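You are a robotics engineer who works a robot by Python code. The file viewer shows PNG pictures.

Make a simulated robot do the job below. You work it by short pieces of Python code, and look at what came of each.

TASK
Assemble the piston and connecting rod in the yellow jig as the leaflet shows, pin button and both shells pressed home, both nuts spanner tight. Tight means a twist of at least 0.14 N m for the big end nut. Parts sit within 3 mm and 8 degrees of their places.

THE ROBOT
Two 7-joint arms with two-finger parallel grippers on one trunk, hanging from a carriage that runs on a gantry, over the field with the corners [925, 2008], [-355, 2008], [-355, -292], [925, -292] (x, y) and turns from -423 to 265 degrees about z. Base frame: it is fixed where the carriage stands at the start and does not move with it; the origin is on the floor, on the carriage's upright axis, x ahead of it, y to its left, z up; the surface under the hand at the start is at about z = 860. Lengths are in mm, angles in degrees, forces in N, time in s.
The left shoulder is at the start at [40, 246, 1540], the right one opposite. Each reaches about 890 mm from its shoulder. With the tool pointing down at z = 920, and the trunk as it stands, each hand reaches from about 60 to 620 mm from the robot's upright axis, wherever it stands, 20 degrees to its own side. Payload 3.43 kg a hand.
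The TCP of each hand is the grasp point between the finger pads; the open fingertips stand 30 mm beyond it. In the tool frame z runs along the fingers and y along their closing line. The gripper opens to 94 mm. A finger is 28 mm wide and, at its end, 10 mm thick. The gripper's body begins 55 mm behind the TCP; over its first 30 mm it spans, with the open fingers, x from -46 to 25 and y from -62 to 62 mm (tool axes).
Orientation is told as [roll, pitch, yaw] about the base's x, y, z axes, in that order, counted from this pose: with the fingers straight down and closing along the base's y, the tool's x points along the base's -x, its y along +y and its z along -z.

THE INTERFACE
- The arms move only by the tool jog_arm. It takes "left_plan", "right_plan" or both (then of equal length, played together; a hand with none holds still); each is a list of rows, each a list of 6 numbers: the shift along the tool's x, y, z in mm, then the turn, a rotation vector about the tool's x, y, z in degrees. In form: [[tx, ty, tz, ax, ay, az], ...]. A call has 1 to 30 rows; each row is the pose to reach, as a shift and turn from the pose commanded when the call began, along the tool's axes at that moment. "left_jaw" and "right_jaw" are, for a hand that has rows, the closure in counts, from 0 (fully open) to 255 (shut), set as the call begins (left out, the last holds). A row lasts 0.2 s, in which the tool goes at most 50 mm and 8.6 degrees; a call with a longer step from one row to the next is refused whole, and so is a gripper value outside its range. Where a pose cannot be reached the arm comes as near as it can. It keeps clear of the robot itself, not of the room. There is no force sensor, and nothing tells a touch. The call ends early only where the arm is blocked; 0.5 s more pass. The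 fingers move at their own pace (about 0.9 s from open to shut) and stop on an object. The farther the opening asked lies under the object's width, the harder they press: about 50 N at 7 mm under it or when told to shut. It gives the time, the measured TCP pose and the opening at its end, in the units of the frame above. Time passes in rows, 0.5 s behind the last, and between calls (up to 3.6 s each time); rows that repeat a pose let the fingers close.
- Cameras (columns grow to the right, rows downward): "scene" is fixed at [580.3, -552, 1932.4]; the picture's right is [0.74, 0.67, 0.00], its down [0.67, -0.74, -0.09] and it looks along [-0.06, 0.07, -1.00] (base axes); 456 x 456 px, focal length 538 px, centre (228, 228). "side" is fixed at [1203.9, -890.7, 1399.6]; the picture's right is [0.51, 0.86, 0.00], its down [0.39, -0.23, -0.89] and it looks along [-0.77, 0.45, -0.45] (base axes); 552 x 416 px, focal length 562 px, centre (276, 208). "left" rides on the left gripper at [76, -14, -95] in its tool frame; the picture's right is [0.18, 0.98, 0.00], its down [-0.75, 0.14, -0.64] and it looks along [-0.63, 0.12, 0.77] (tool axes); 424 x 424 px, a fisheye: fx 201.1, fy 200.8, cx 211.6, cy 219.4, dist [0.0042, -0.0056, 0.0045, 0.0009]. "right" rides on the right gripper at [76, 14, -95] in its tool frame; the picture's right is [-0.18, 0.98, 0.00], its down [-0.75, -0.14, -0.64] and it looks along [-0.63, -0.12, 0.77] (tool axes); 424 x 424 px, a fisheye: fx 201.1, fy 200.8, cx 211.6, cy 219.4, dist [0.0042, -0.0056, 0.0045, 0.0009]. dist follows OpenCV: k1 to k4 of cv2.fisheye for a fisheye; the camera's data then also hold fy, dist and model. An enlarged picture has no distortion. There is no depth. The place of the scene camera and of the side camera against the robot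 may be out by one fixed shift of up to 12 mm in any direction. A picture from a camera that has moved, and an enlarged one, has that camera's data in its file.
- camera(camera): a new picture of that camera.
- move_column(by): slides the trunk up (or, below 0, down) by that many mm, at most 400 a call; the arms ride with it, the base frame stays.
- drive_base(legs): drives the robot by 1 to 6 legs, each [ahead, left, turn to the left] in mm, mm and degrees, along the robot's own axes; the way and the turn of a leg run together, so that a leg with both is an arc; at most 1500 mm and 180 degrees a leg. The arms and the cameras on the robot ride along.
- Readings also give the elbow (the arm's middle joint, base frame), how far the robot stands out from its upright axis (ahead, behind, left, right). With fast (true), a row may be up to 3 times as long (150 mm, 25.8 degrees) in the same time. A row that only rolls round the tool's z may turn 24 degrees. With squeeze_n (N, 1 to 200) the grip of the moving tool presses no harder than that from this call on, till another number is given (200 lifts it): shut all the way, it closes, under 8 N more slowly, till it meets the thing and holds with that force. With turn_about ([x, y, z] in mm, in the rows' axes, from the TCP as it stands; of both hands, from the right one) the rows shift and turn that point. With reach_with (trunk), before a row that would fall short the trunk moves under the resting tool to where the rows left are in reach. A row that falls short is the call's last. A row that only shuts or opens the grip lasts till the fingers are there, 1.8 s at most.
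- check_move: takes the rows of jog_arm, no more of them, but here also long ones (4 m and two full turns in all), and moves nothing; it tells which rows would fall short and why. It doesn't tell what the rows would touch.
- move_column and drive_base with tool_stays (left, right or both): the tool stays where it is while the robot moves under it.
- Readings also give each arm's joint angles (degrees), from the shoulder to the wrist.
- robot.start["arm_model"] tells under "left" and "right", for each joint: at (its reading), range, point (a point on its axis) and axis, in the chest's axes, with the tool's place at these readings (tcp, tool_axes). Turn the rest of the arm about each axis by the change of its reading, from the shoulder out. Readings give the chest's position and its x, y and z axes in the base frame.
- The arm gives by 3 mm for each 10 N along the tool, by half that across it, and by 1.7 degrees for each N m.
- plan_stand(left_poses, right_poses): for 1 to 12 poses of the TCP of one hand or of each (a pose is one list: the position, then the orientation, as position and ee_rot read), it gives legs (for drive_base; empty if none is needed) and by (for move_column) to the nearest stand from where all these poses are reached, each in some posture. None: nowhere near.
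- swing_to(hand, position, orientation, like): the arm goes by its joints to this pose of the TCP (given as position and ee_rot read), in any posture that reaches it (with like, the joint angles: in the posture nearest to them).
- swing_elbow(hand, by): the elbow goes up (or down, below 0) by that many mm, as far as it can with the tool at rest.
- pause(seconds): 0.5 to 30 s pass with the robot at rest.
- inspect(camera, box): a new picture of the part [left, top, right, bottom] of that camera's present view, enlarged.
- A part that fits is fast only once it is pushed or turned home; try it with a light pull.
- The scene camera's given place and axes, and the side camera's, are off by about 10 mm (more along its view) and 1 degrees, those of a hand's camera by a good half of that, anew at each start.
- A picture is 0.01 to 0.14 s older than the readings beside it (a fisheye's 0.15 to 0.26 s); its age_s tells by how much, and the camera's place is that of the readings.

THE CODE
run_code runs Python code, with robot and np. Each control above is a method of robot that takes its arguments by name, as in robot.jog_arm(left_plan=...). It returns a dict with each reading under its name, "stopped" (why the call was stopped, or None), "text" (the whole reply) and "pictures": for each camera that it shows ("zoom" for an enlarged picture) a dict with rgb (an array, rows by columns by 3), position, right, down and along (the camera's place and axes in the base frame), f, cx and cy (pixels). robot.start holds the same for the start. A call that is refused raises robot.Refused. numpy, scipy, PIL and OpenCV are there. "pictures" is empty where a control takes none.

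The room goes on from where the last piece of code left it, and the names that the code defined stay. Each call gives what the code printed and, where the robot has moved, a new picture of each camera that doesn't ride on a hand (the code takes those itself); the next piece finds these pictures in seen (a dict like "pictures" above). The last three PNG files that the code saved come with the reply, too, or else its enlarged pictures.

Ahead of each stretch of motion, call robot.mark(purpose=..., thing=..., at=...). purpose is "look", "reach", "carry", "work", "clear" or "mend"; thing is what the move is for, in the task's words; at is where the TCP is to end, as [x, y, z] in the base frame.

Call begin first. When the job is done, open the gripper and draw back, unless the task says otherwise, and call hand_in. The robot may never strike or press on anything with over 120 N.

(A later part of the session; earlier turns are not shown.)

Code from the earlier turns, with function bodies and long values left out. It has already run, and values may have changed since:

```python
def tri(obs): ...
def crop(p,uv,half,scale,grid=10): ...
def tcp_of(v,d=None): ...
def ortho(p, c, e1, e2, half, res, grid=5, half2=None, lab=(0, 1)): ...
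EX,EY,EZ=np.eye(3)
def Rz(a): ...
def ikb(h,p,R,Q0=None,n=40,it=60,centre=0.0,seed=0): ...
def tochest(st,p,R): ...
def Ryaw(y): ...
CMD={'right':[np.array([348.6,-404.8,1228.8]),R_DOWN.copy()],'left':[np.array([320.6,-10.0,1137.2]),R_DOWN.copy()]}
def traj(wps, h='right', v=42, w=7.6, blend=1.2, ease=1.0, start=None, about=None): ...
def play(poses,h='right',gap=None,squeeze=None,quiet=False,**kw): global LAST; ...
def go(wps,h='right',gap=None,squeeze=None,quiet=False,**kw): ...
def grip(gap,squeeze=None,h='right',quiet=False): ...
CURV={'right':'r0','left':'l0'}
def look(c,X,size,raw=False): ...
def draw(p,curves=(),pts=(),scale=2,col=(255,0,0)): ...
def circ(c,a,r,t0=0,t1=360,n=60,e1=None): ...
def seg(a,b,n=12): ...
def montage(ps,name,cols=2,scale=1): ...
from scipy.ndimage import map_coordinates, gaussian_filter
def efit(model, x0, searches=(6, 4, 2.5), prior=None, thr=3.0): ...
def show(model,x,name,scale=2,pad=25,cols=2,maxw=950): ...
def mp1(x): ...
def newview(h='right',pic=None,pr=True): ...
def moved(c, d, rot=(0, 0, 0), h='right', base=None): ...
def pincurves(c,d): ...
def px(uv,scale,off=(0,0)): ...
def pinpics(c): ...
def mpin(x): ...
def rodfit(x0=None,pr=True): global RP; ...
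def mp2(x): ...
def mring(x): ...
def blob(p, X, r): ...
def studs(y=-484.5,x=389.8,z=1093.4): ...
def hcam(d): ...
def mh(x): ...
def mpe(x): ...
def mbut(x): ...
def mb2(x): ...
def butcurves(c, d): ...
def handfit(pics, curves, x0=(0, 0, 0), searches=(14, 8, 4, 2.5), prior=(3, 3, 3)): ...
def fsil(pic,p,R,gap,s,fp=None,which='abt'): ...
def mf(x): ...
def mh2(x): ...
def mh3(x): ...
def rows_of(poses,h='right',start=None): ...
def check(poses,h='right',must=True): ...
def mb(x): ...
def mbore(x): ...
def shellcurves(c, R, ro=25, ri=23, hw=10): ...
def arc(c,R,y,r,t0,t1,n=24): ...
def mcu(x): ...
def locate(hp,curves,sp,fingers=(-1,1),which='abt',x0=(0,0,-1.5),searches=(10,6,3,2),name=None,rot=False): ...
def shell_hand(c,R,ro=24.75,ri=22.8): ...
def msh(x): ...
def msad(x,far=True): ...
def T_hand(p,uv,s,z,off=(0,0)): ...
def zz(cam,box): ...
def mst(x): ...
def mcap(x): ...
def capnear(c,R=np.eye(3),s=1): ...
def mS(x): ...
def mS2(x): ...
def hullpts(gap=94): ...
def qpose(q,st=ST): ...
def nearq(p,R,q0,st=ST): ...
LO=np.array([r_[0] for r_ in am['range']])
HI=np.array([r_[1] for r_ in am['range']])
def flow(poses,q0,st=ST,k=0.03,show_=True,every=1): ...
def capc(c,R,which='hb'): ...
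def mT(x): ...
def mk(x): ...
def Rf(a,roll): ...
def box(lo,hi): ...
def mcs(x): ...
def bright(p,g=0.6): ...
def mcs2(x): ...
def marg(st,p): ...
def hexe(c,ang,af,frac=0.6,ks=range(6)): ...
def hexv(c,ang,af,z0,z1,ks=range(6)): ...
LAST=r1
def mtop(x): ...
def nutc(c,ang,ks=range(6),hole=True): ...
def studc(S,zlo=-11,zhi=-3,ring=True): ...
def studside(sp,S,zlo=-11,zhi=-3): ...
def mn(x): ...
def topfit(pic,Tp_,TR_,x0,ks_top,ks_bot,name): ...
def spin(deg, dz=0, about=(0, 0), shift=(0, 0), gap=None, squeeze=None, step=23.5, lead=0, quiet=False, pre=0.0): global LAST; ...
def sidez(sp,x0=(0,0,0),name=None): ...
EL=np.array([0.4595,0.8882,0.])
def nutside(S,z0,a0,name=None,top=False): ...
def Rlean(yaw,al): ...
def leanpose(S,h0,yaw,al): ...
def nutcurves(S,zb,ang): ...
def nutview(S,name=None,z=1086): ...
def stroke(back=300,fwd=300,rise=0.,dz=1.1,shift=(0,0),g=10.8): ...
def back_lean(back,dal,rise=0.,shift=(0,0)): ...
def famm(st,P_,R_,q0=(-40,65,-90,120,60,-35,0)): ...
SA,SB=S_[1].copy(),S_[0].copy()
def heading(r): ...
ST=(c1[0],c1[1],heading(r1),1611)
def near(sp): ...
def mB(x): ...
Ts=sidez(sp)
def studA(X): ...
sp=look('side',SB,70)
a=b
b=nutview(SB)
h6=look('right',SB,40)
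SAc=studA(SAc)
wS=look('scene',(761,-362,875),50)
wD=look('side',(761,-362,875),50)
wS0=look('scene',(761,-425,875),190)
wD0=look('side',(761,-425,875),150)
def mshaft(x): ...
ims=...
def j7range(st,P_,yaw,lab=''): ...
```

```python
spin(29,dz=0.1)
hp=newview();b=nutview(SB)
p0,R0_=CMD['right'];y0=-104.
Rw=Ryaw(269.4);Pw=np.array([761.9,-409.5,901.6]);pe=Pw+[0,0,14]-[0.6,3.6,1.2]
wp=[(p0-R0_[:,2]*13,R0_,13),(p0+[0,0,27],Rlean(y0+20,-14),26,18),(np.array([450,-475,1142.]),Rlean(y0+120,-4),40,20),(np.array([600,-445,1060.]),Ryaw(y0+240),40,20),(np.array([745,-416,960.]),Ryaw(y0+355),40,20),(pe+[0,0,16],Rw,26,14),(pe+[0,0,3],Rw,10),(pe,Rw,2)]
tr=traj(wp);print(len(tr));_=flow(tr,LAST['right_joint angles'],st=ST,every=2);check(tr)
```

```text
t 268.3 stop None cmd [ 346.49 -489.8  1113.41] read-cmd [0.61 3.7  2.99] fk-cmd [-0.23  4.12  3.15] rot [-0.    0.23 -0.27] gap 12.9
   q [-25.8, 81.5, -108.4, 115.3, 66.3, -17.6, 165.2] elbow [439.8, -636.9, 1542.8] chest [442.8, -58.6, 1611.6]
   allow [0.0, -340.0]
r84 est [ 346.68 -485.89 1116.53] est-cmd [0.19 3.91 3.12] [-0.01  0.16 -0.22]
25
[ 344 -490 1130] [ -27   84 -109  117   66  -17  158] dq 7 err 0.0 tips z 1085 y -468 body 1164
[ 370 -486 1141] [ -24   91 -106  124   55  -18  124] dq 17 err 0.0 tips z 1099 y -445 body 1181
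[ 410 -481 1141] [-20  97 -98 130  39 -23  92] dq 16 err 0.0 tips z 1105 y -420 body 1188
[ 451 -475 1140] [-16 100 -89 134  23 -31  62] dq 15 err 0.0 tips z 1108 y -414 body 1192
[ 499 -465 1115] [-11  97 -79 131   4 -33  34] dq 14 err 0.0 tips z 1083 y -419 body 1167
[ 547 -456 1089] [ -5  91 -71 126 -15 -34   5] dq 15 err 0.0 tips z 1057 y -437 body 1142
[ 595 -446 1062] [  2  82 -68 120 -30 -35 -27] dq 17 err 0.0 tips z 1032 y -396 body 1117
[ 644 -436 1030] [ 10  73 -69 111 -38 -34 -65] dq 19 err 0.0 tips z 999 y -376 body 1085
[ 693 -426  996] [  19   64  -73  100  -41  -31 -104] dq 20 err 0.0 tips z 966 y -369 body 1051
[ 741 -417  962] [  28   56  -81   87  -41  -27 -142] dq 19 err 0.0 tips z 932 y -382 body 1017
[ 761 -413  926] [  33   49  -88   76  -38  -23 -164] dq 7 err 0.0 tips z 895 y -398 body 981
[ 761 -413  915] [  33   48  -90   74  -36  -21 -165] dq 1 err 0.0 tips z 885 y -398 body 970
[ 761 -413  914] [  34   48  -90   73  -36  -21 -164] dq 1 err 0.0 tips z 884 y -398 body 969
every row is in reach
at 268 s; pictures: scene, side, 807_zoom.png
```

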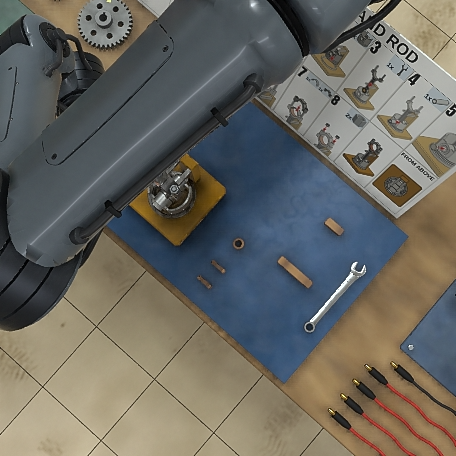

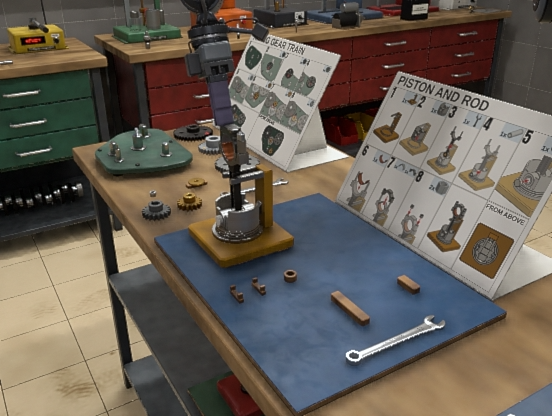

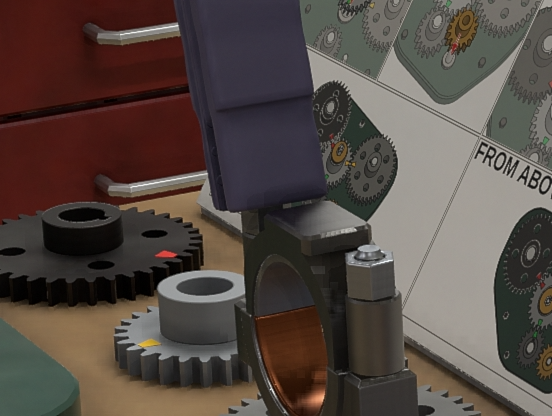

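```python
robot.mark(purpose='clear',thing='second nut',at=[346,-486,1142])
grip(19.5,quiet=True)
robot.mark(purpose='reach',thing='spanner',at=[float(v) for v in Pw])
play(tr,gap=27,fast=True);print(LAST["right joints allow a turn about the tool's z of"])
hp=newview();hz=look('right',(760.5,-356,875),55);sp=look('side',(761.9,-409.5,885),80)
def jawc_(c,phi,z):
    # open end: c = centre of a fully inserted nut, phi = direction of the mouth
    R=Rz(phi);P=lambda a,b:np.array([c[0],c[1],z])+R@[a,b,0]
    return [seg(P(-2.5,s*6.84),P(8.5,s*6.84)) for s in(-1,1)]+[seg(P(-4.5,s*5.8),P(-6.4,s*2.4),6) for s in(-1,1)]+[circ(P(-1.75,0),EZ,14.75,s*60,s*125,e1=R[:,0],n=20) for s in(-1,1)]
def mj(x): return [(q,c) for q in(wS,wD) for c in jawc_(x[:2],x[2],x[3])]
xj_=efit(mj,[760.5,-351.6,104.6,875.3],(6,4,2),thr=1.5);show(mj,xj_,'f1.png',maxw=600)
T=locate(hz,jawc_(xj_[:2],xj_[2],xj_[3]),sp,name='loc.png',x0=(0.8,0,-0.8),which='abt',fingers=near(sp),searches=(14,10,6,3));print('need',Pw-T)
montage([hp,hz,sp],'v.png',3,1.2)
```

```text
t 274.6 stop None cmd [ 761.3 -413.1  914.4] read-cmd [1.  4.6 1.6] fk-cmd [1.07 5.24 1.73] rot [-0.1  0.2 -0.1] gap 26.4
   q [32.1, 47.0, -87.7, 73.1, -37.2, -22.4, -165.3] elbow [619.2, -532.2, 1396.3] chest [443.8, -59.2, 1614.1]
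[360.0, -40.0]
r85 est [ 762.1  -408.35  915.66] est-cmd [0.8  4.75 1.26] [-0.15  0.2  -0.1 ]
fit [ 760.46 -351.62  104.78  875.67] sd [0.05 0.09 0.56 0.08] n 126 med 0.11
fit [ 0.42  0.44 -1.67] sd [0.03 0.06 0.22] n 91 med 0.36
TCP [ 762.51 -407.91  913.99] minus cmd [ 1.21  5.19 -0.41]
need [ -0.61  -1.59 -12.39]
at 275 s; pictures: scene, side, f1.png, loc.png, v.png
```

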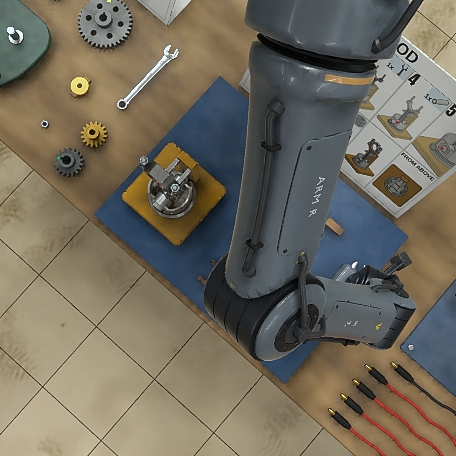

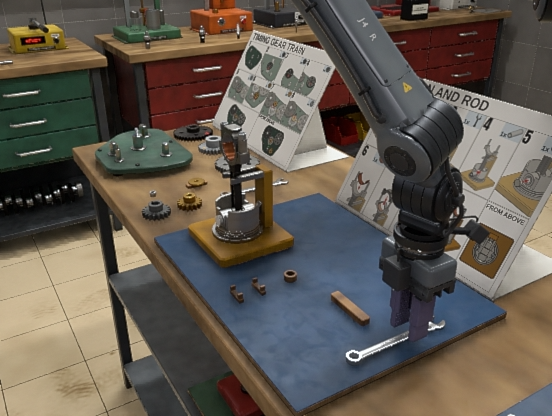

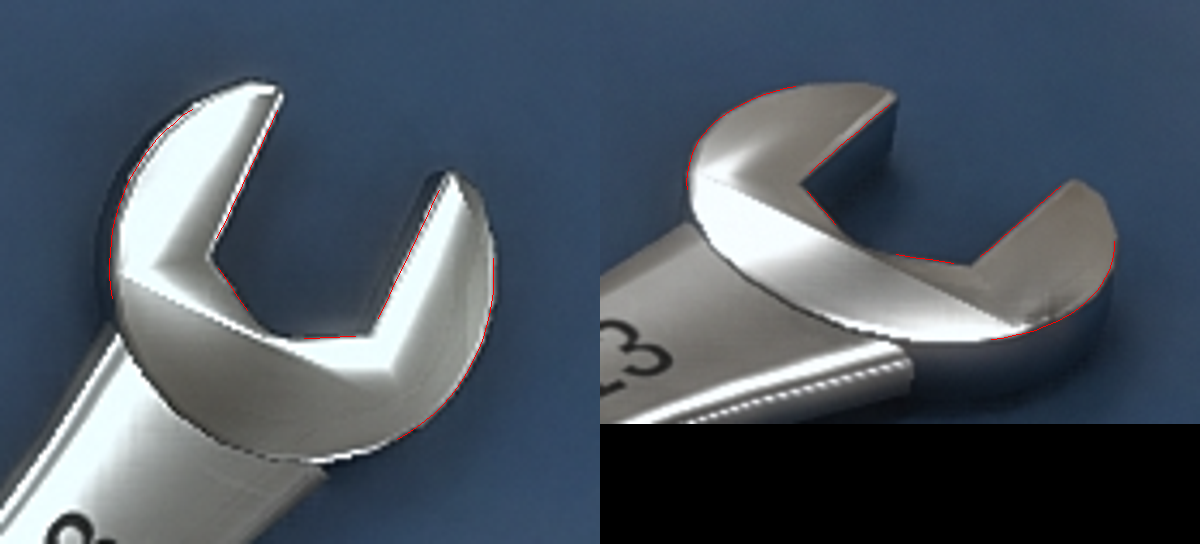

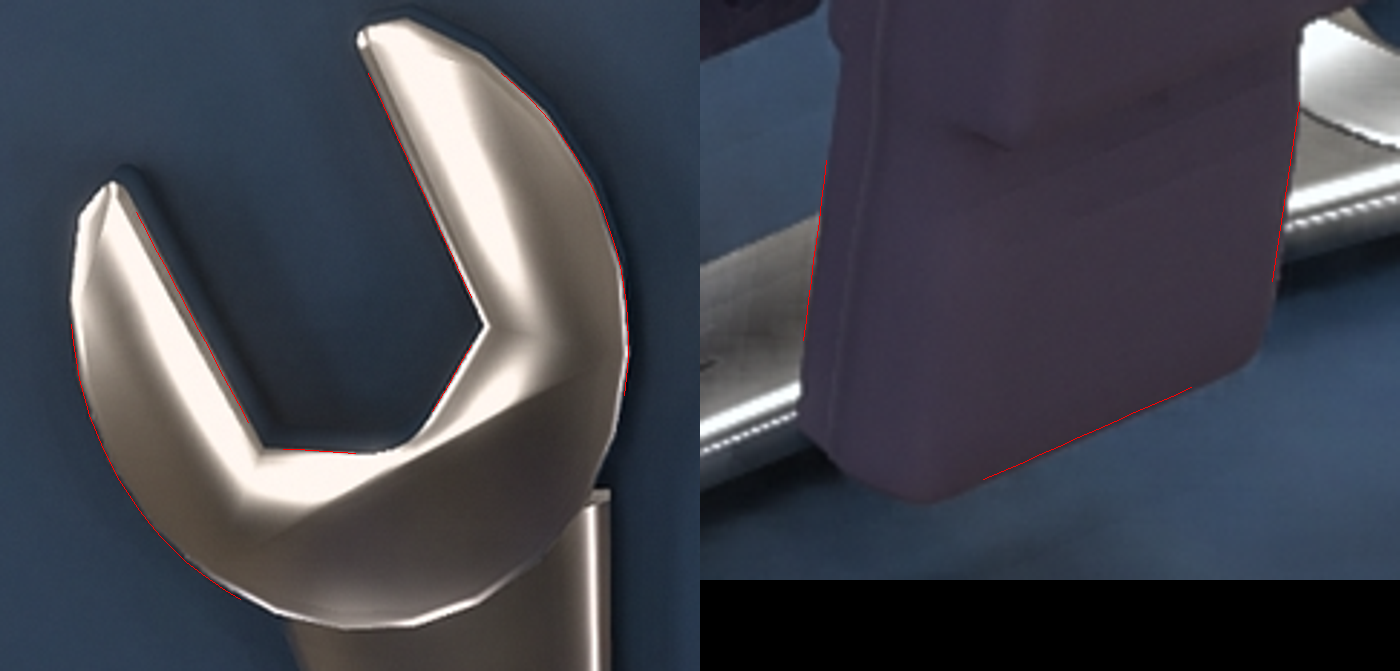

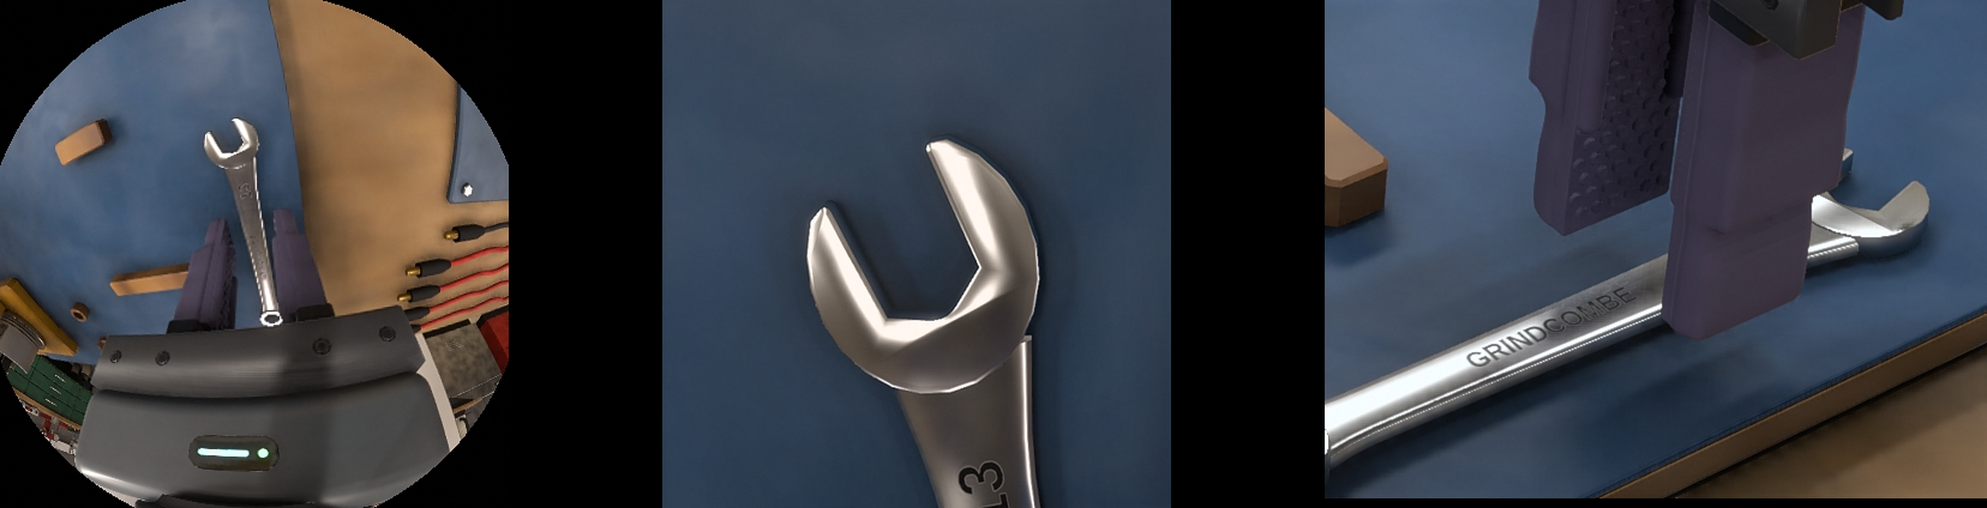

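```python
tgt=CMD['right'][0]+[-0.6,-1.6,-12.7]
go([(tgt+[0,0,2],Rw,7),(tgt,Rw,2)],quiet=True)
grip(0,30)
hp=newview();hz=look('right',(760.5,-356,875),50);sp=look('side',(761.9,-409.5,880),80)
T=locate(hz,jawc_(xj_[:2],xj_[2],xj_[3]),sp,name='loc.png',x0=(0.5,0.4,-1.4),which='abt',fingers=near(sp),searches=(14,10,6,3))
hzJ=hz;TJ=T.copy();VJ=tcp_of(CURV['right'])
S_,a,b=studs(y=-487.5,x=388.6)
gD=look('side',(388.6,-487,1078),80);gS=look('scene',(388.6,-487,1090),90)
montage([ortho(gS,(388.6,-487,1090.8),EX,EY,46,0.05,half2=16,grid=1),],'v.png',1)
montage([nutview(S_[1]),nutview(S_[0])],'v2.png',2)
```

```text
t 276.6 stop None cmd [ 760.7 -414.7  901.7] read-cmd [0.  5.1 1.5] fk-cmd [1.47 5.71 1.61] rot [0.1 0.1 0.2] gap 13.8
   q [34.2, 45.4, -92.8, 70.1, -34.6, -19.5, -164.3] elbow [624.8, -522.9, 1396.5] chest [443.8, -58.4, 1613.1]
r86 est [ 761.38 -409.8   902.89] est-cmd [0.68 4.9  1.19] [0.12 0.14 0.24]
fit [ 1.12 -0.14 -2.67] sd [0.04 0.07 0.23] n 78 med 0.33
TCP [ 762.5  -409.94  900.22] minus cmd [ 1.8   4.76 -1.48]
stud [ 354.06 -486.05 1092.99] 0.26
stud [ 421.17 -486.3  1093.67] 0.20
at 277 s; pictures: scene, side, loc.png, v.png, v2.png
```

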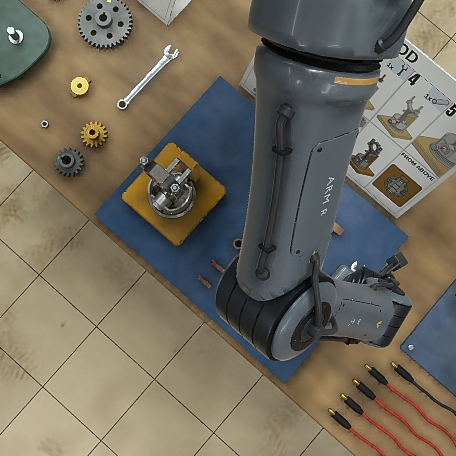

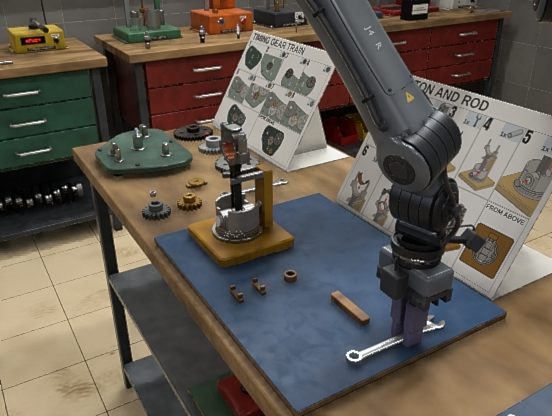

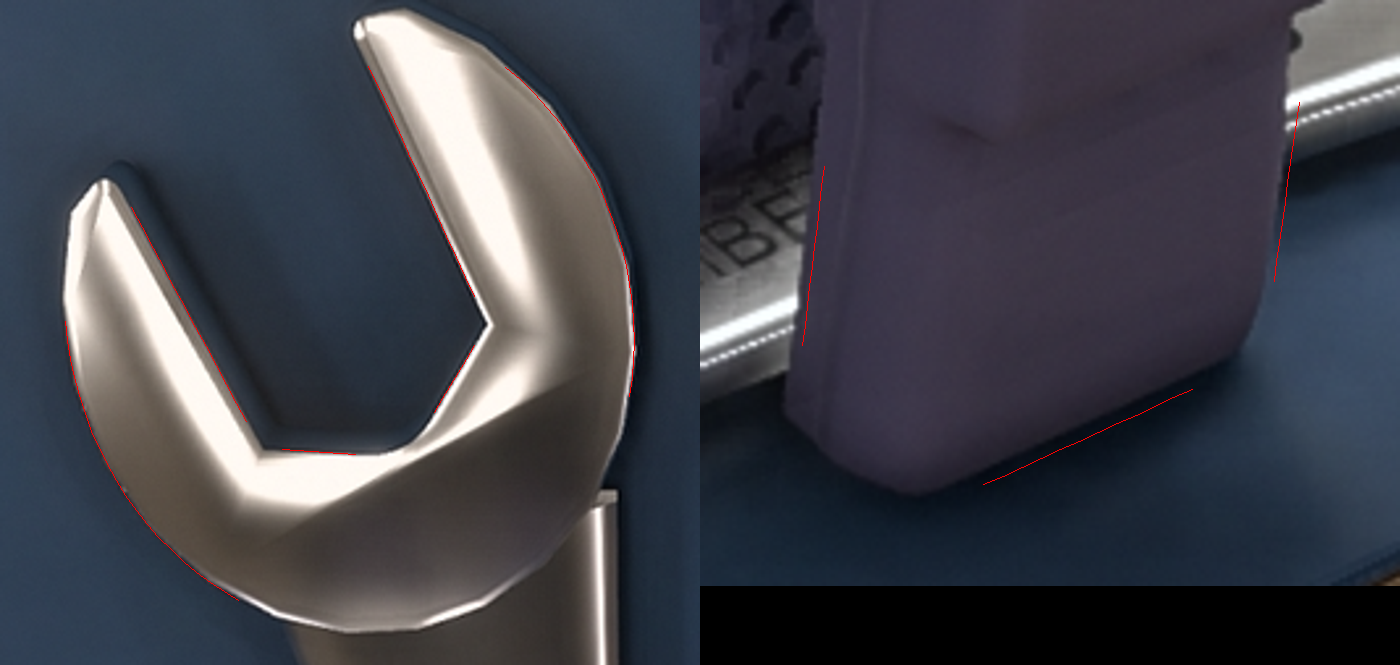

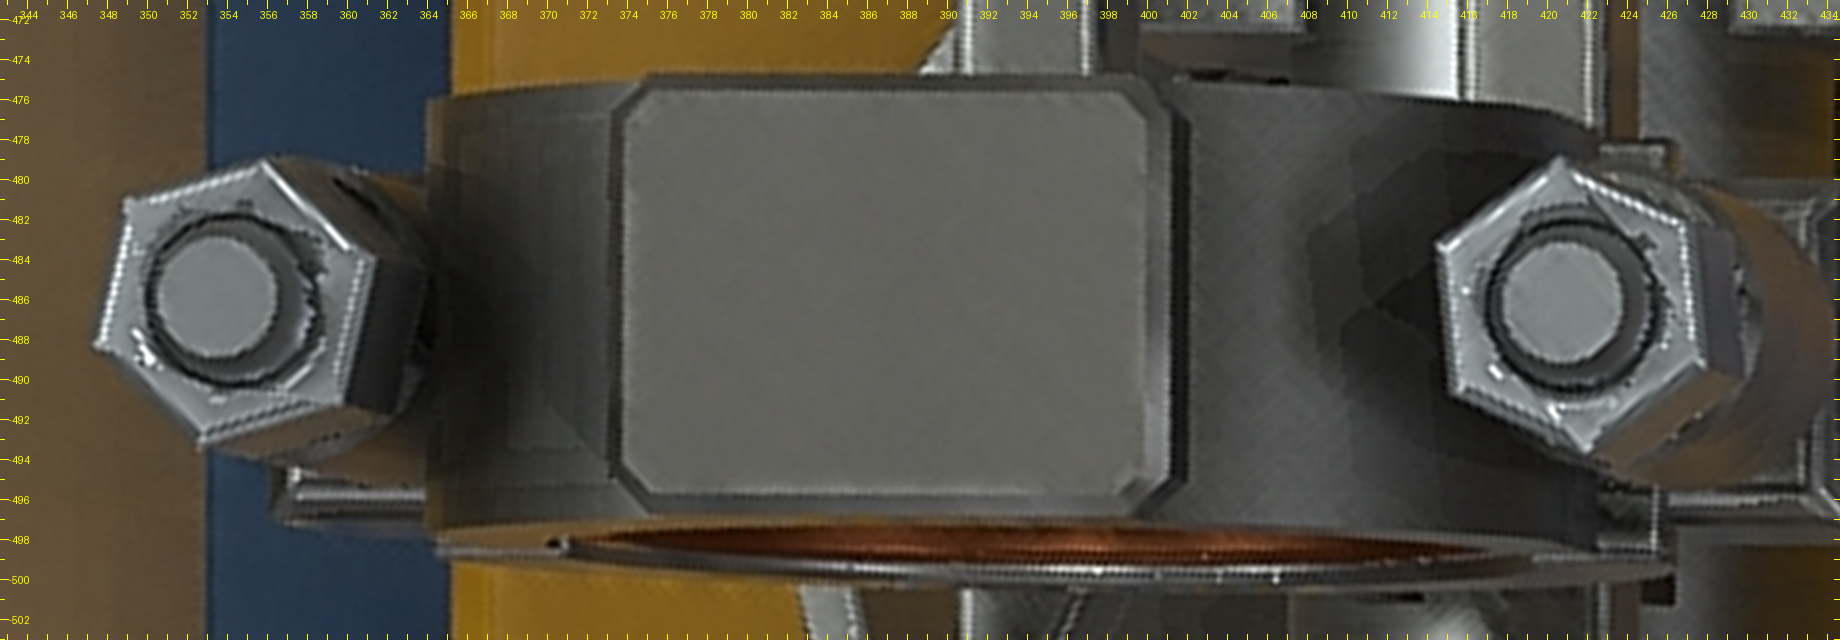

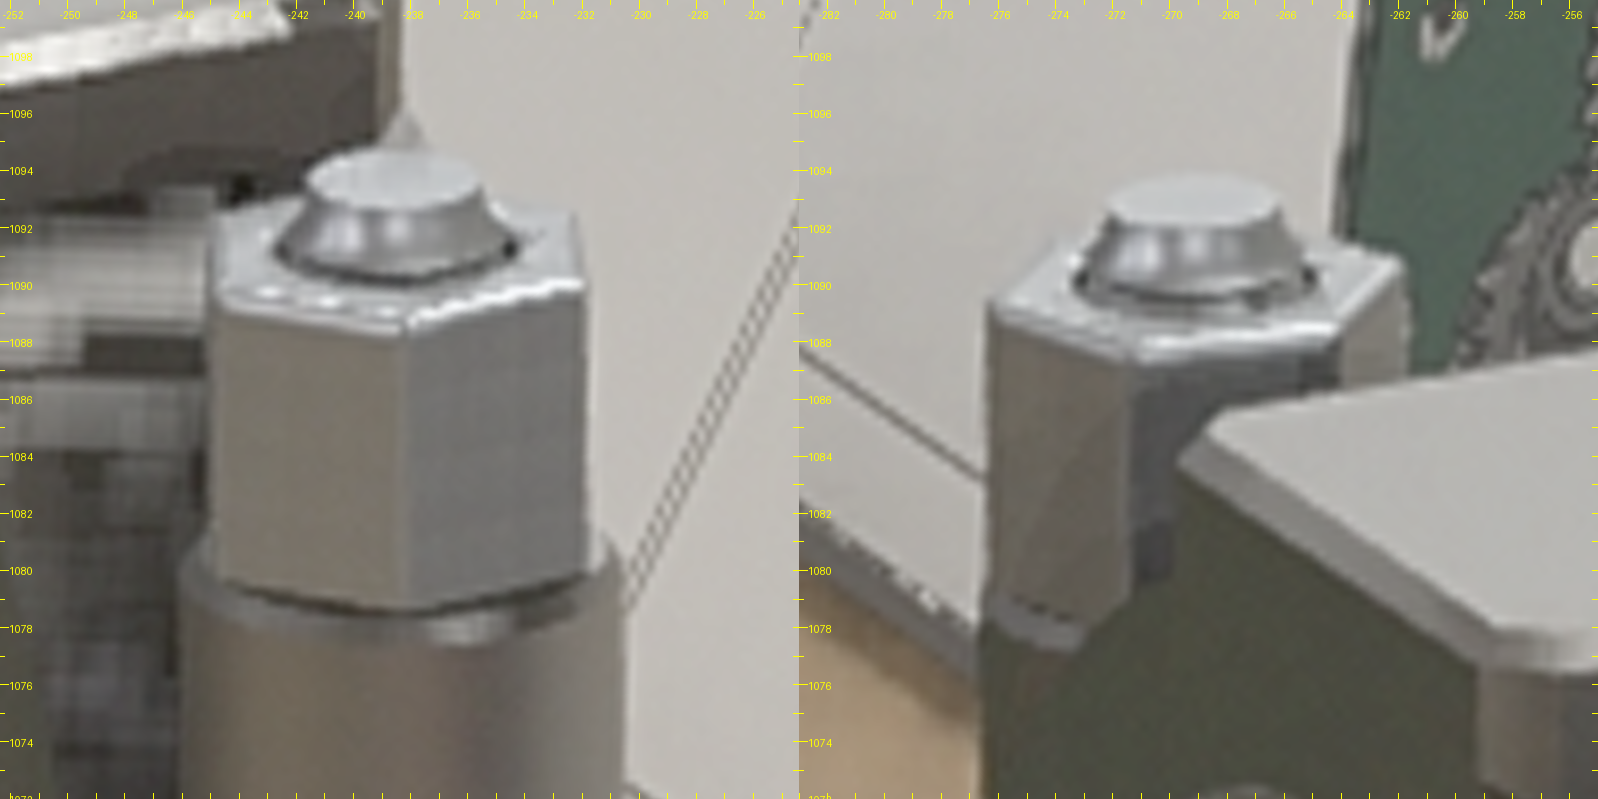

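```python
Ts=sidez(sp,x0=np.array([0.5,-0.2,-1.3]));print('TCP side',Ts)
def jawT(x,p,R):
    # x: nut centre in tool x,y; mouth direction (deg, about the tool's z from its x); top face's tool z
    Q=Rz(x[2]);P=lambda a,b:p+R@(np.array([x[0],x[1],x[3]])+Q@[a,b,0])
    return [seg(P(-2.5,s*6.84),P(8.5,s*6.84)) for s in(-1,1)]+[seg(P(-4.5,s*5.8),P(-6.4,s*2.4),6) for s in(-1,1)]+[np.array([P(-1.75+14.75*np.cos(t),14.75*np.sin(t)) for t in np.radians(np.linspace(s*60,s*125,20))]) for s in(-1,1)]
JT=efit(lambda x:[(hzJ,c) for c in jawT([x[0],x[1],x[2],Ts[2]-875.67],*VJ)],[58.3,-2.3,-15.3],(10,6,3),thr=1.5);JT=np.r_[JT,Ts[2]-875.67];print(JT)
SB,SA=S_[0].copy(),S_[1].copy()
def gapfit(S,ang,name,ks_b):
    sp=look('side',[S[0],S[1],1086],40);d=sp['position']-S;az=np.degrees(np.arctan2(d[1],d[0]));dd=Rz(az)[:,0]
    ks=[k for k in range(6) if np.cos(np.radians(ang+60*k-az))>0.4]
    def m(x):
        c=np.array([S[0],S[1],0])+x[0]*EL
        o=[circ(c+[0,0,x[1]],EZ,2.9,-70,70,e1=dd)]+hexe(c+[0,0,x[2]],ang,13,.6,ks)
        return [(sp,c_) for c_ in o]
    x=efit(m,[0,S[2],S[2]-3.0],(5,3,2),thr=1.);print('tip above nut flat top',x[1]-x[2]);return draw(crop(sp,S-[0,0,5],110) if False else sp,[m_[1] for m_ in m(x)],scale=1.7)
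montage([gapfit(SA,5.5,'a',0),gapfit(SB,47.7,'b',0)],'v.png',2)
```

```text
fit [-0.12 -0.88] sd [0.07 0.11] n 32 med 0.10
TCP side [ 761.83 -410.1   900.71]
fit [ 58.13  -2.37 -15.88] sd [0.05 0.02 0.4 ] n 70 med 0.23
[ 58.13  -2.37 -15.88  25.04]
fit [  -0.14 1093.69 1090.8 ] sd [0.11 0.04 0.22] n 65 med 0.05
tip above nut flat top 2.8913125646879507
fit [  -0.2  1092.94 1089.74] sd [0.14 0.05 0.13] n 62 med 0.17
tip above nut flat top 3.192903862003277
at 277 s; pictures: v.png
```

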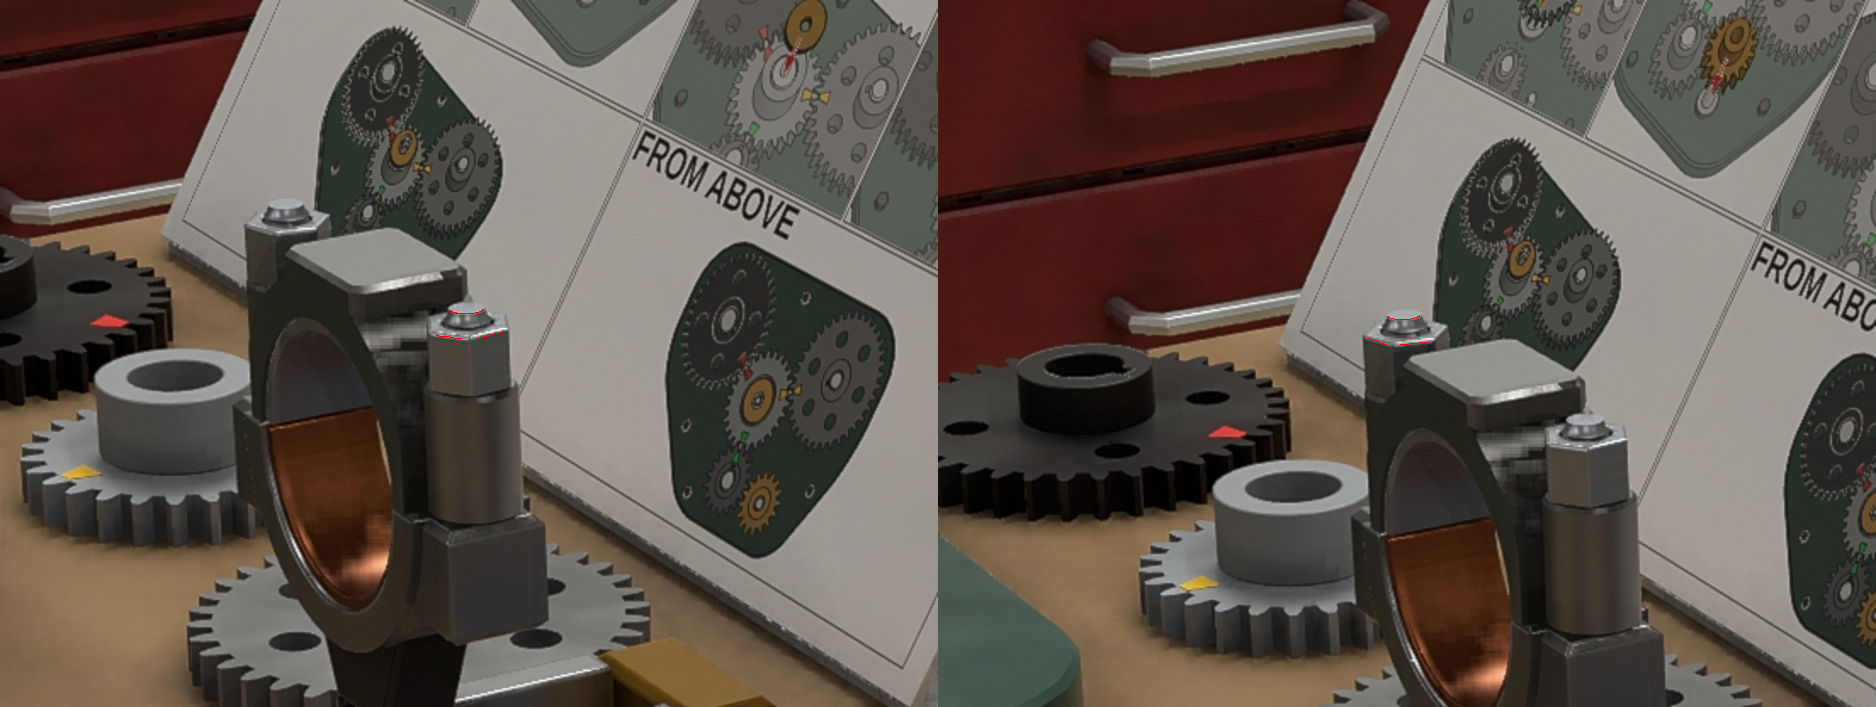

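```python
jc=np.array([JT[0],JT[1],JT[3]])   # top face of the head at the nut centre, tool frame
def spanpose(N,phi,back,ztop):
    R=Ryaw(phi-15.6+180);c=np.array([N[0],N[1],ztop])-back*Rz(phi)[:,0];return c-R@jc,R
P_,R_=spanpose([354.2,-486.05],77.7,24,1091.6);off=np.array([0.6,3.4,2.2]);pe=P_-off;print(P_)
p0=CMD['right'][0].copy();md=Rz(77.7)[:,0]
wp=[(p0+[0,0,16],Rw,16),(p0+[-20,-12,60],Ryaw(267),40),(np.array([500,-575,1122.]),Ryaw(248),45),(pe-md*16+[10,0,5],R_,40),(pe-md*4+[0,0,.5],R_,10),(pe-md*.7,R_,3),(pe,R_,.7)]
tr=traj(wp);print(len(tr));_=flow(tr,LAST['right_joint angles'],st=ST,every=3);check(tr)
robot.mark(purpose='carry',thing='spanner',at=[float(v) for v in spanpose([354.2,-486.05],77.7,0,1091.4)[0]])
play(tr);print(LAST["right joints allow a turn about the tool's z of"])
hp=newview();X_=np.array([352,-497,1090.]);hz=look('right',X_,65);sp=look('side',X_,70);sc=look('scene',X_,70)
montage([hp,hz,sp,sc],'v.png',2,1.7)
```

```text
[ 323.98 -561.99 1116.64]
19
[ 736 -430  962] [  36   57  -93   88  -37  -24 -158] dq 9 err 0.0 tips z 932 y -412 body 1017
[ 641 -488 1028] [  32   78  -95  107  -30  -25 -154] dq 7 err 0.0 tips z 998 y -463 body 1083
[ 544 -548 1093] [  26   98 -101  118  -16  -20 -157] dq 6 err 0.0 tips z 1063 y -516 body 1148
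[ 436 -577 1121] [  18  106 -114  119    5  -14 -163] dq 9 err 0.0 tips z 1091 y -540 body 1176
[ 330 -578 1118] [   9   98 -129  113   30  -12 -165] dq 7 err 0.0 tips z 1088 y -538 body 1173
[ 323 -566 1114] [   6   96 -128  113   33  -14 -165] dq 1 err 0.0 tips z 1084 y -526 body 1169
[ 323 -565 1114] [   5   96 -127  113   33  -14 -165] dq 1 err 0.0 tips z 1084 y -525 body 1169
every row is in reach
t 280.6 stop None cmd [ 323.38 -565.39 1114.44] read-cmd [0.32 3.69 2.36] fk-cmd [0.82 1.75 1.52] rot [ 0.14  0.27 -0.  ] gap 13.6
   q [0.9, 96.3, -123.1, 114.3, 32.7, -14.3, -165.4] elbow [464.2, -644.7, 1619.9] chest [443.6, -59.5, 1608.3]
[340.0, 0.0]
r87 est [ 324.02 -562.55 1116.46] est-cmd [0.64 2.84 2.02] [0.14 0.32 0.08]
at 281 s; pictures: scene, side, v.png
```

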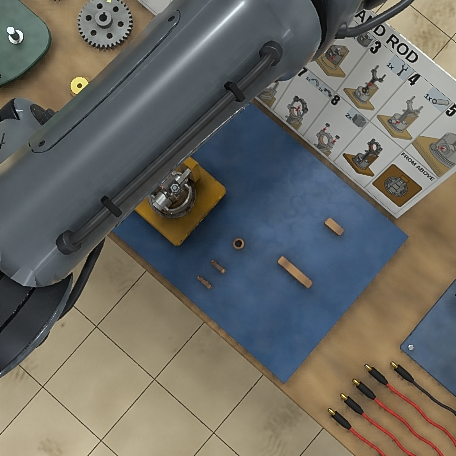

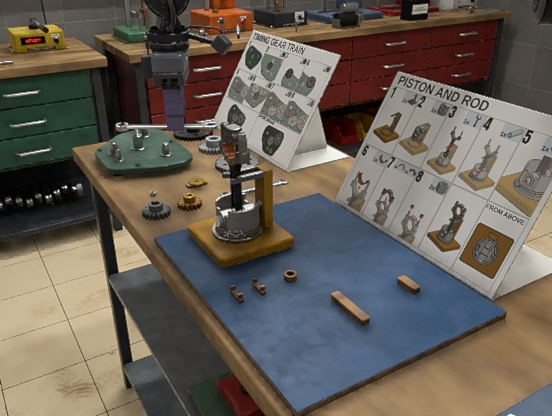

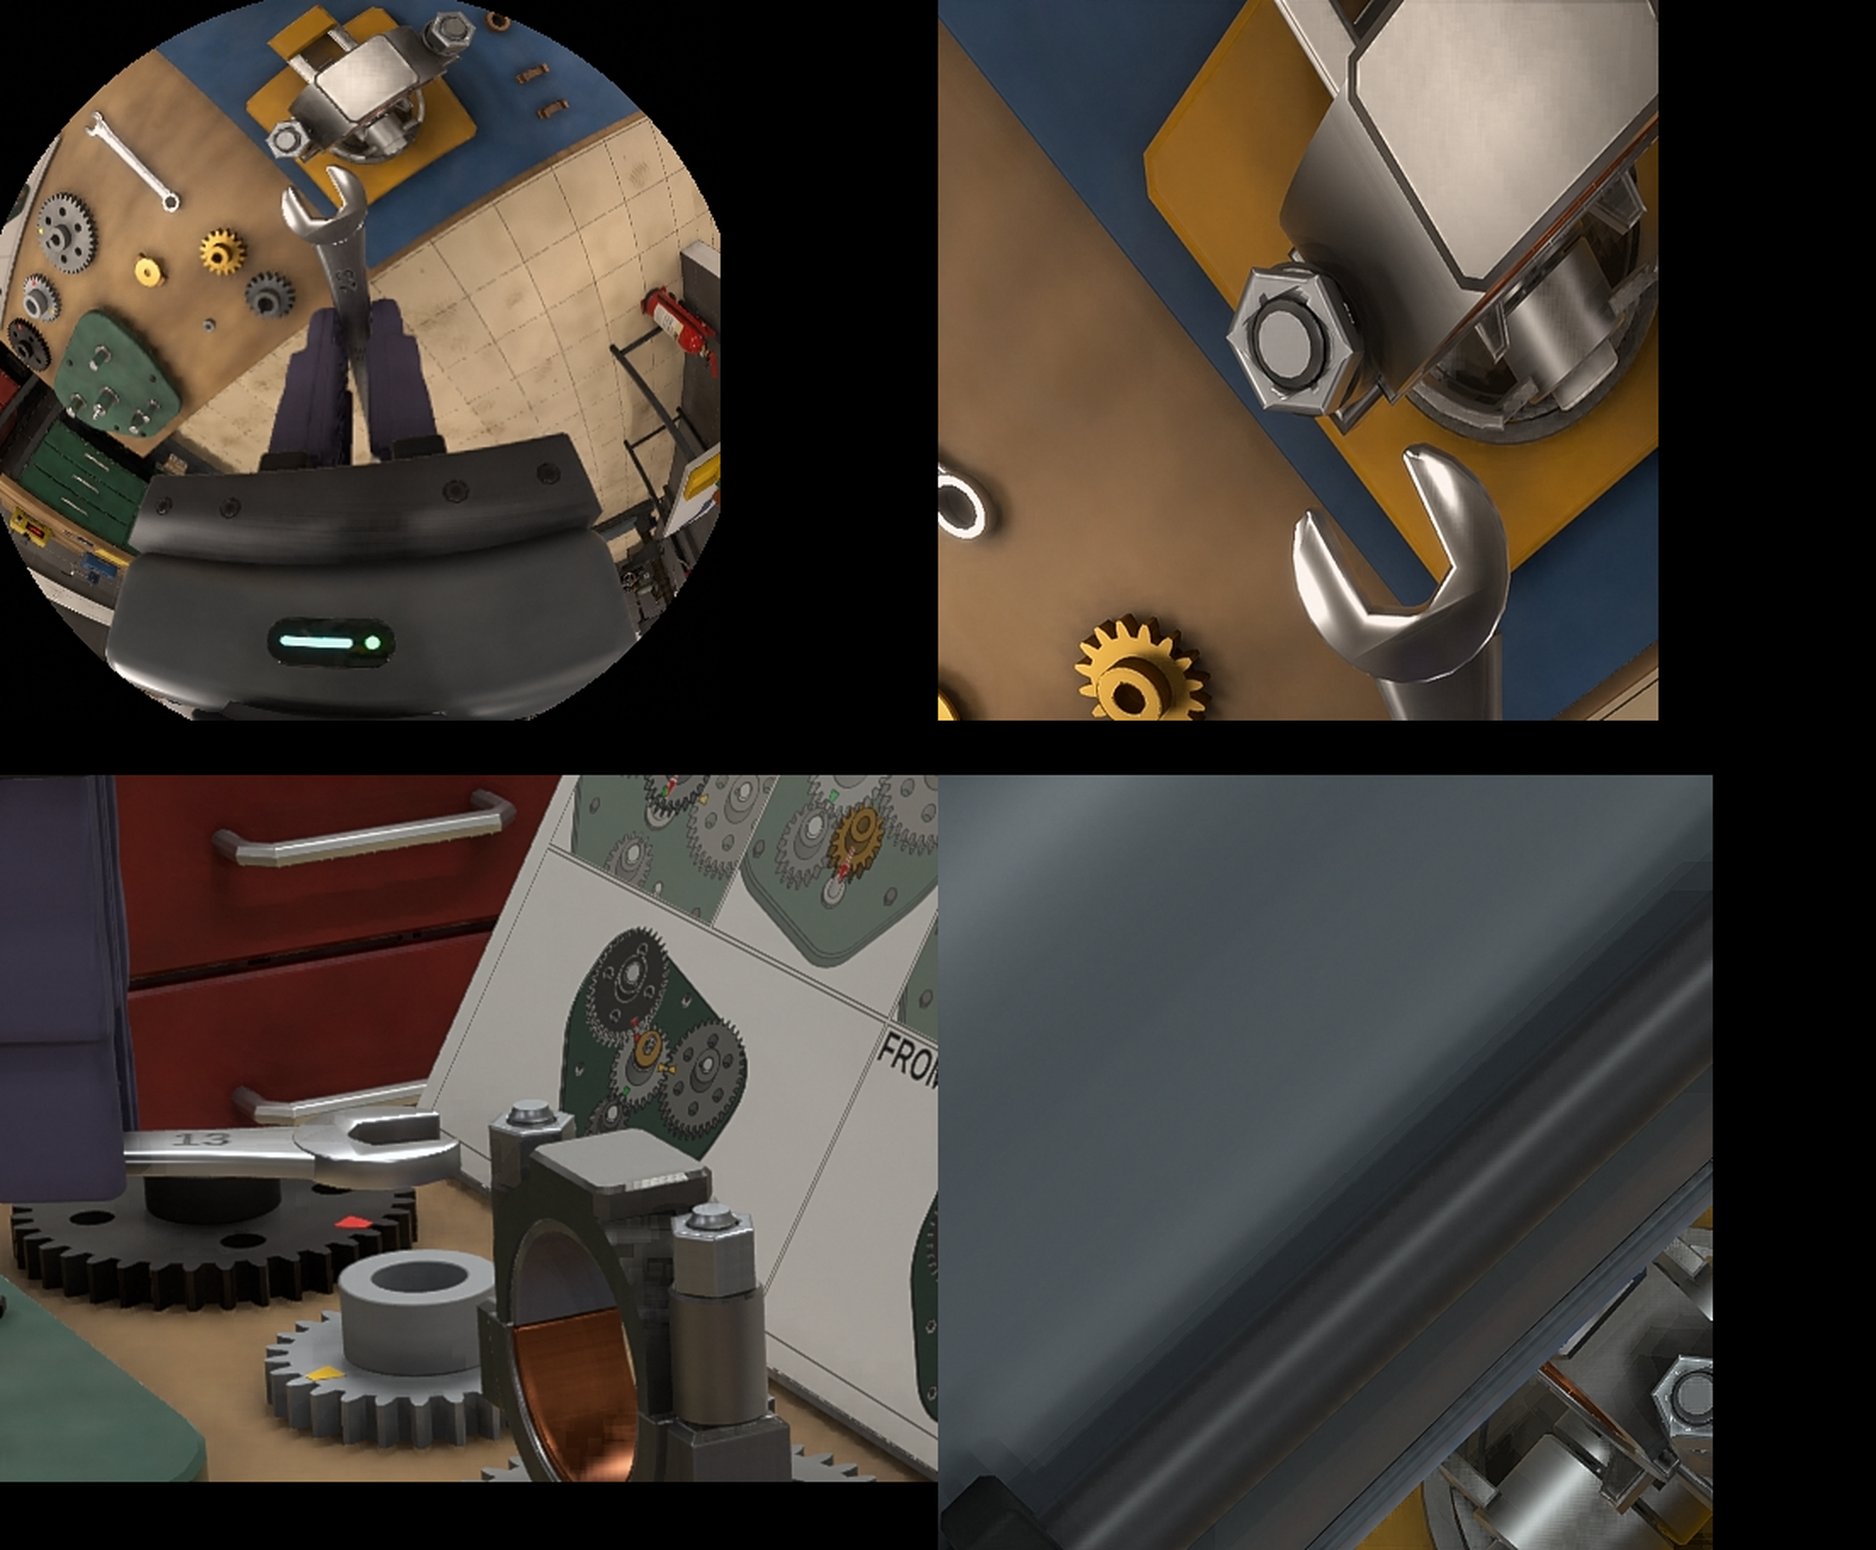

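```python
def hexcorn(c,ang,af=12.9):
    return hexe(c,ang,af,0.75)
def meas(N,ang,name='v.png',zn=1090.1,zoom=62,nutks=range(6),crown=None,searches=(14,10,6,3),jz=None):
    # hand-camera picture: nut centre/angle (flat normal), jaws centre/mouth, crown angle, all in the frame of the readings
    Tp,TR=tcp_of(CURV['right']);cj=Tp+TR@jc;ctr=(cj+np.array([N[0],N[1],zn]))/2;h=look('right',ctr,zoom);h['_g']=gaussian_filter(h['rgb'].astype(np.float32),(.8,.8,0))
    dz=(cj[2]-jz) if jz else 0.
    mj_=lambda x:[(h,c) for c in jawT([x[0],x[1],x[2],jc[2]],Tp,TR)]
    xj=efit(mj_,JT[:3],(8,5,3),thr=1.2)
    mn_=lambda x:[(h,c) for c in hexe(np.array([x[0],x[1],zn+dz]),x[2],12.9,.75,nutks)]+[(h,circ([x[0],x[1],zn+dz+3],EZ,2.9))]
    xn=efit(mn_,[N[0],N[1],ang],searches,thr=1.2)
    cj=Tp+TR@[xj[0],xj[1],jc[2]];dm=TR@Rz(xj[2])[:,0];phi=np.degrees(np.arctan2(dm[1],dm[0]));d=xn[:2]-cj[:2];m=Rz(phi)[:2,0];l=Rz(phi)[:2,1]
    print('jaw',cj,'phi %.2f'%phi,'nut',xn,'along %.2f left %.2f'%(d@m,d@l),'angle nut-jaw %.2f'%((xn[2]+30-phi+30)%60-30))
    im=ortho(h,[ctr[0],ctr[1],zn+dz+0.4],EX,EY,zoom*0.45,zoom*0.9/900,grid=1);ov=draw(h,[m_[1] for m_ in mj_(xj)+mn_(xn)],scale=2.1)
    montage([im,ov],name,2);return cj,phi,xn,xj,h
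cj,phi,xn,xj,h=meas([354.3,-486.3],47.7)
def headside(sp,c,phi,name=None):
    def m(x):
        cc=c+x[0]*EL+[0,0,x[1]];R=Rz(phi);az=Rz(-26)[:,0]
        return [(sp,circ(cc-1.75*R[:,0],EZ,14.75,-55,25,e1=az,n=30)),(sp,circ(cc-1.75*R[:,0]-[0,0,5.6],EZ,14.75,-25,25,e1=az,n=30)),(sp,circ(cc-1.75*R[:,0],EZ,14.75,-170,-100,e1=az,n=30))]
    x=efit(m,[0,0],(10,6,3),thr=1.2)
    if name: show(m,x,name,maxw=700)
    return x
xh_=headside(sp,cj,phi,'f1.png');print('head top z',cj[2]+xh_[1])
```

```text
fit [ 58.2   -2.06 -17.1 ] sd [0.07 0.05 1.17] n 60 med 0.53
fit [ 354.81 -485.12   45.12] sd [0.04 0.04 1.73] n 77 med 0.44
jaw [ 349.22 -510.05 1091.4 ] phi 79.28 nut [ 354.81 -485.12   45.12] along 25.54 left -0.86 angle nut-jaw -4.16
fit [-2.64 -0.03] sd [0.25 0.07] n 58 med 0.68
head top z 1091.3711803065135
at 281 s; pictures: v.png, f1.png
```

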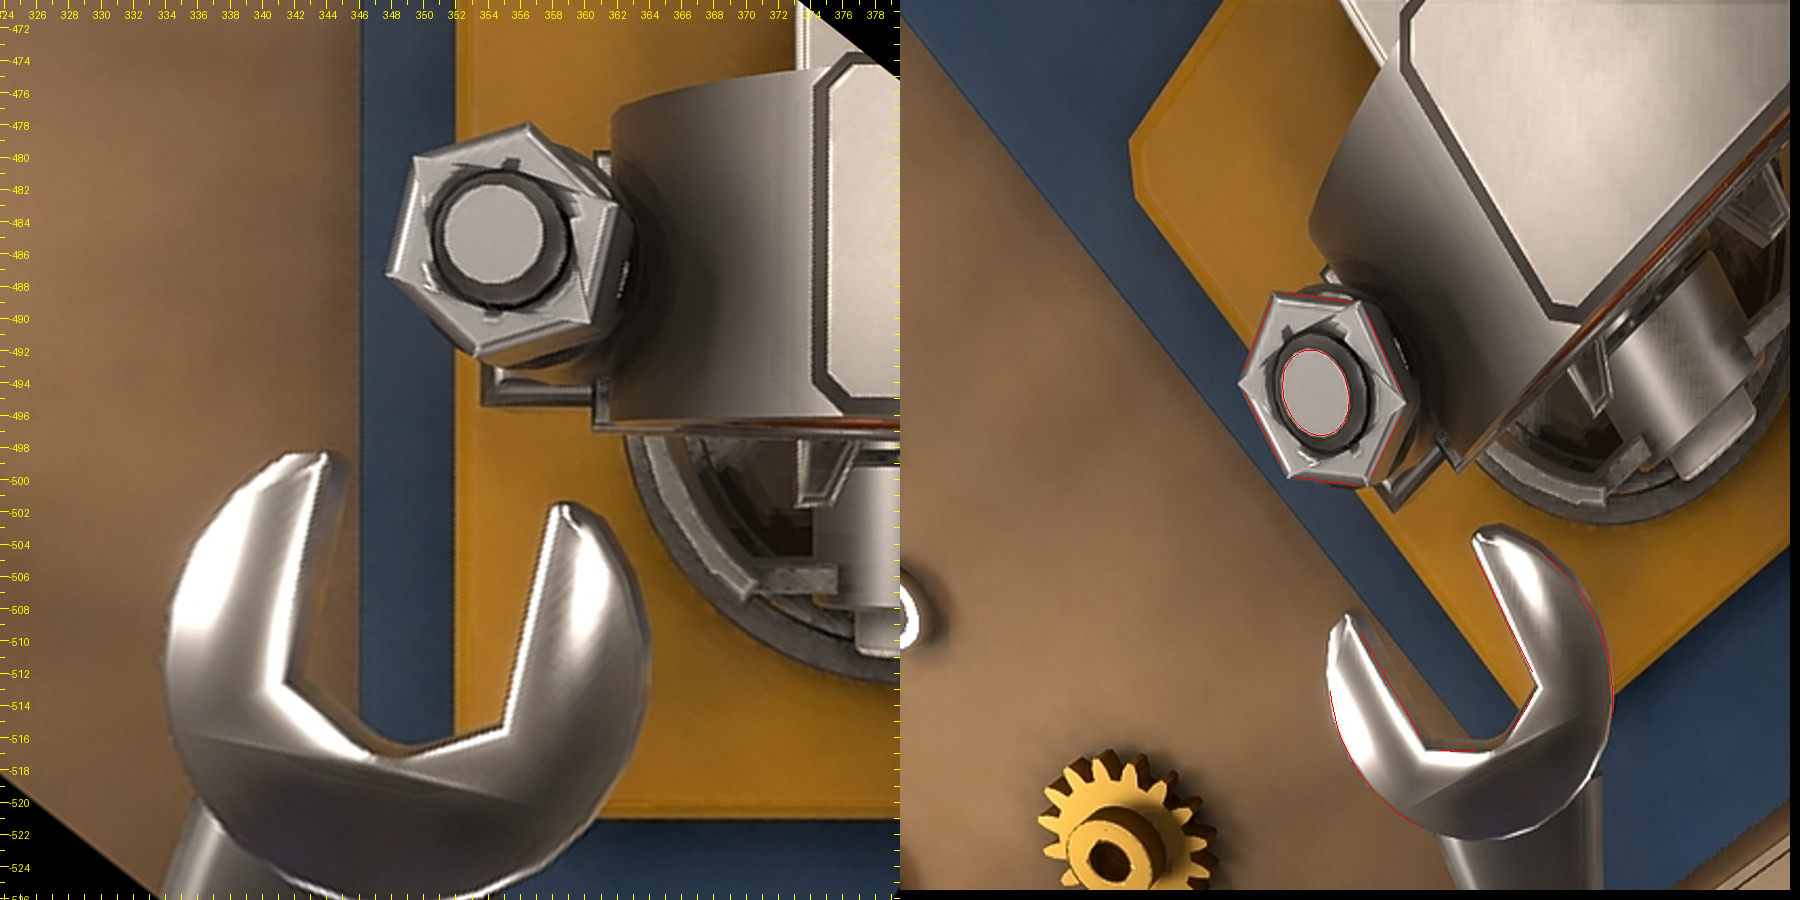

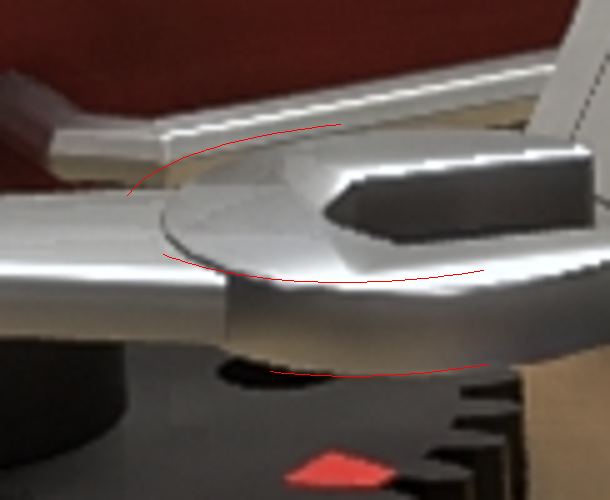

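```python
c0=np.array([349.15,-510.2,1091.0]);Nn=np.array([354.8,-485.1,1090.8]);md=Rz(76.7)[:,0]
ps=[]
for back,f in((21.5,.6),(18,1),(14,1),(10,1),(6,1),(3,1),(1.4,1),(0.9,1)):
    d=Nn-md*back-c0
    if f<1: d=d-(1-f)*(d-md*(d@md))
    ps.append(moved(c0,d,rot=(0,0,-2.0*f)))
robot.mark(purpose='work',thing='second nut, with the spanner',at=[float(v) for v in ps[-1][0]])
play(ps)
hp=newview();cj,phi,xn,xj,h=meas([354.8,-485.1],46.7,zoom=48,nutks=[0,1,3,4])
sp=look('side',[354,-488,1088],50);bright(sp,.8);draw(sp,scale=1.6).save('f1.png')
```

```text
t 282.5 stop None cmd [ 326.91 -540.23 1114.24] read-cmd [1.89 3.63 1.36] fk-cmd [2.29 2.38 0.9 ] rot [0.15 0.26 0.3 ] gap 13.6
   q [0.6, 95.0, -123.0, 117.6, 33.9, -18.2, -165.6] elbow [465.7, -643.9, 1612.6] chest [443.6, -59.5, 1608.3]
r88 est [ 328.55 -537.05 1115.53] est-cmd [1.64 3.18 1.29] [0.15 0.28 0.31]
fit [ 58.21  -2.1  -15.91] sd [0.06 0.03 0.64] n 50 med 0.35
fit [ 355.45 -484.49   47.21] sd [0.04 0.03 1.63] n 67 med 0.58
jaw [ 355.35 -485.33 1090.5 ] phi 76.32 nut [ 355.45 -484.49   47.21] along 0.83 left 0.09 angle nut-jaw 0.89
at 283 s; pictures: scene, side, v.png, f1.png
```

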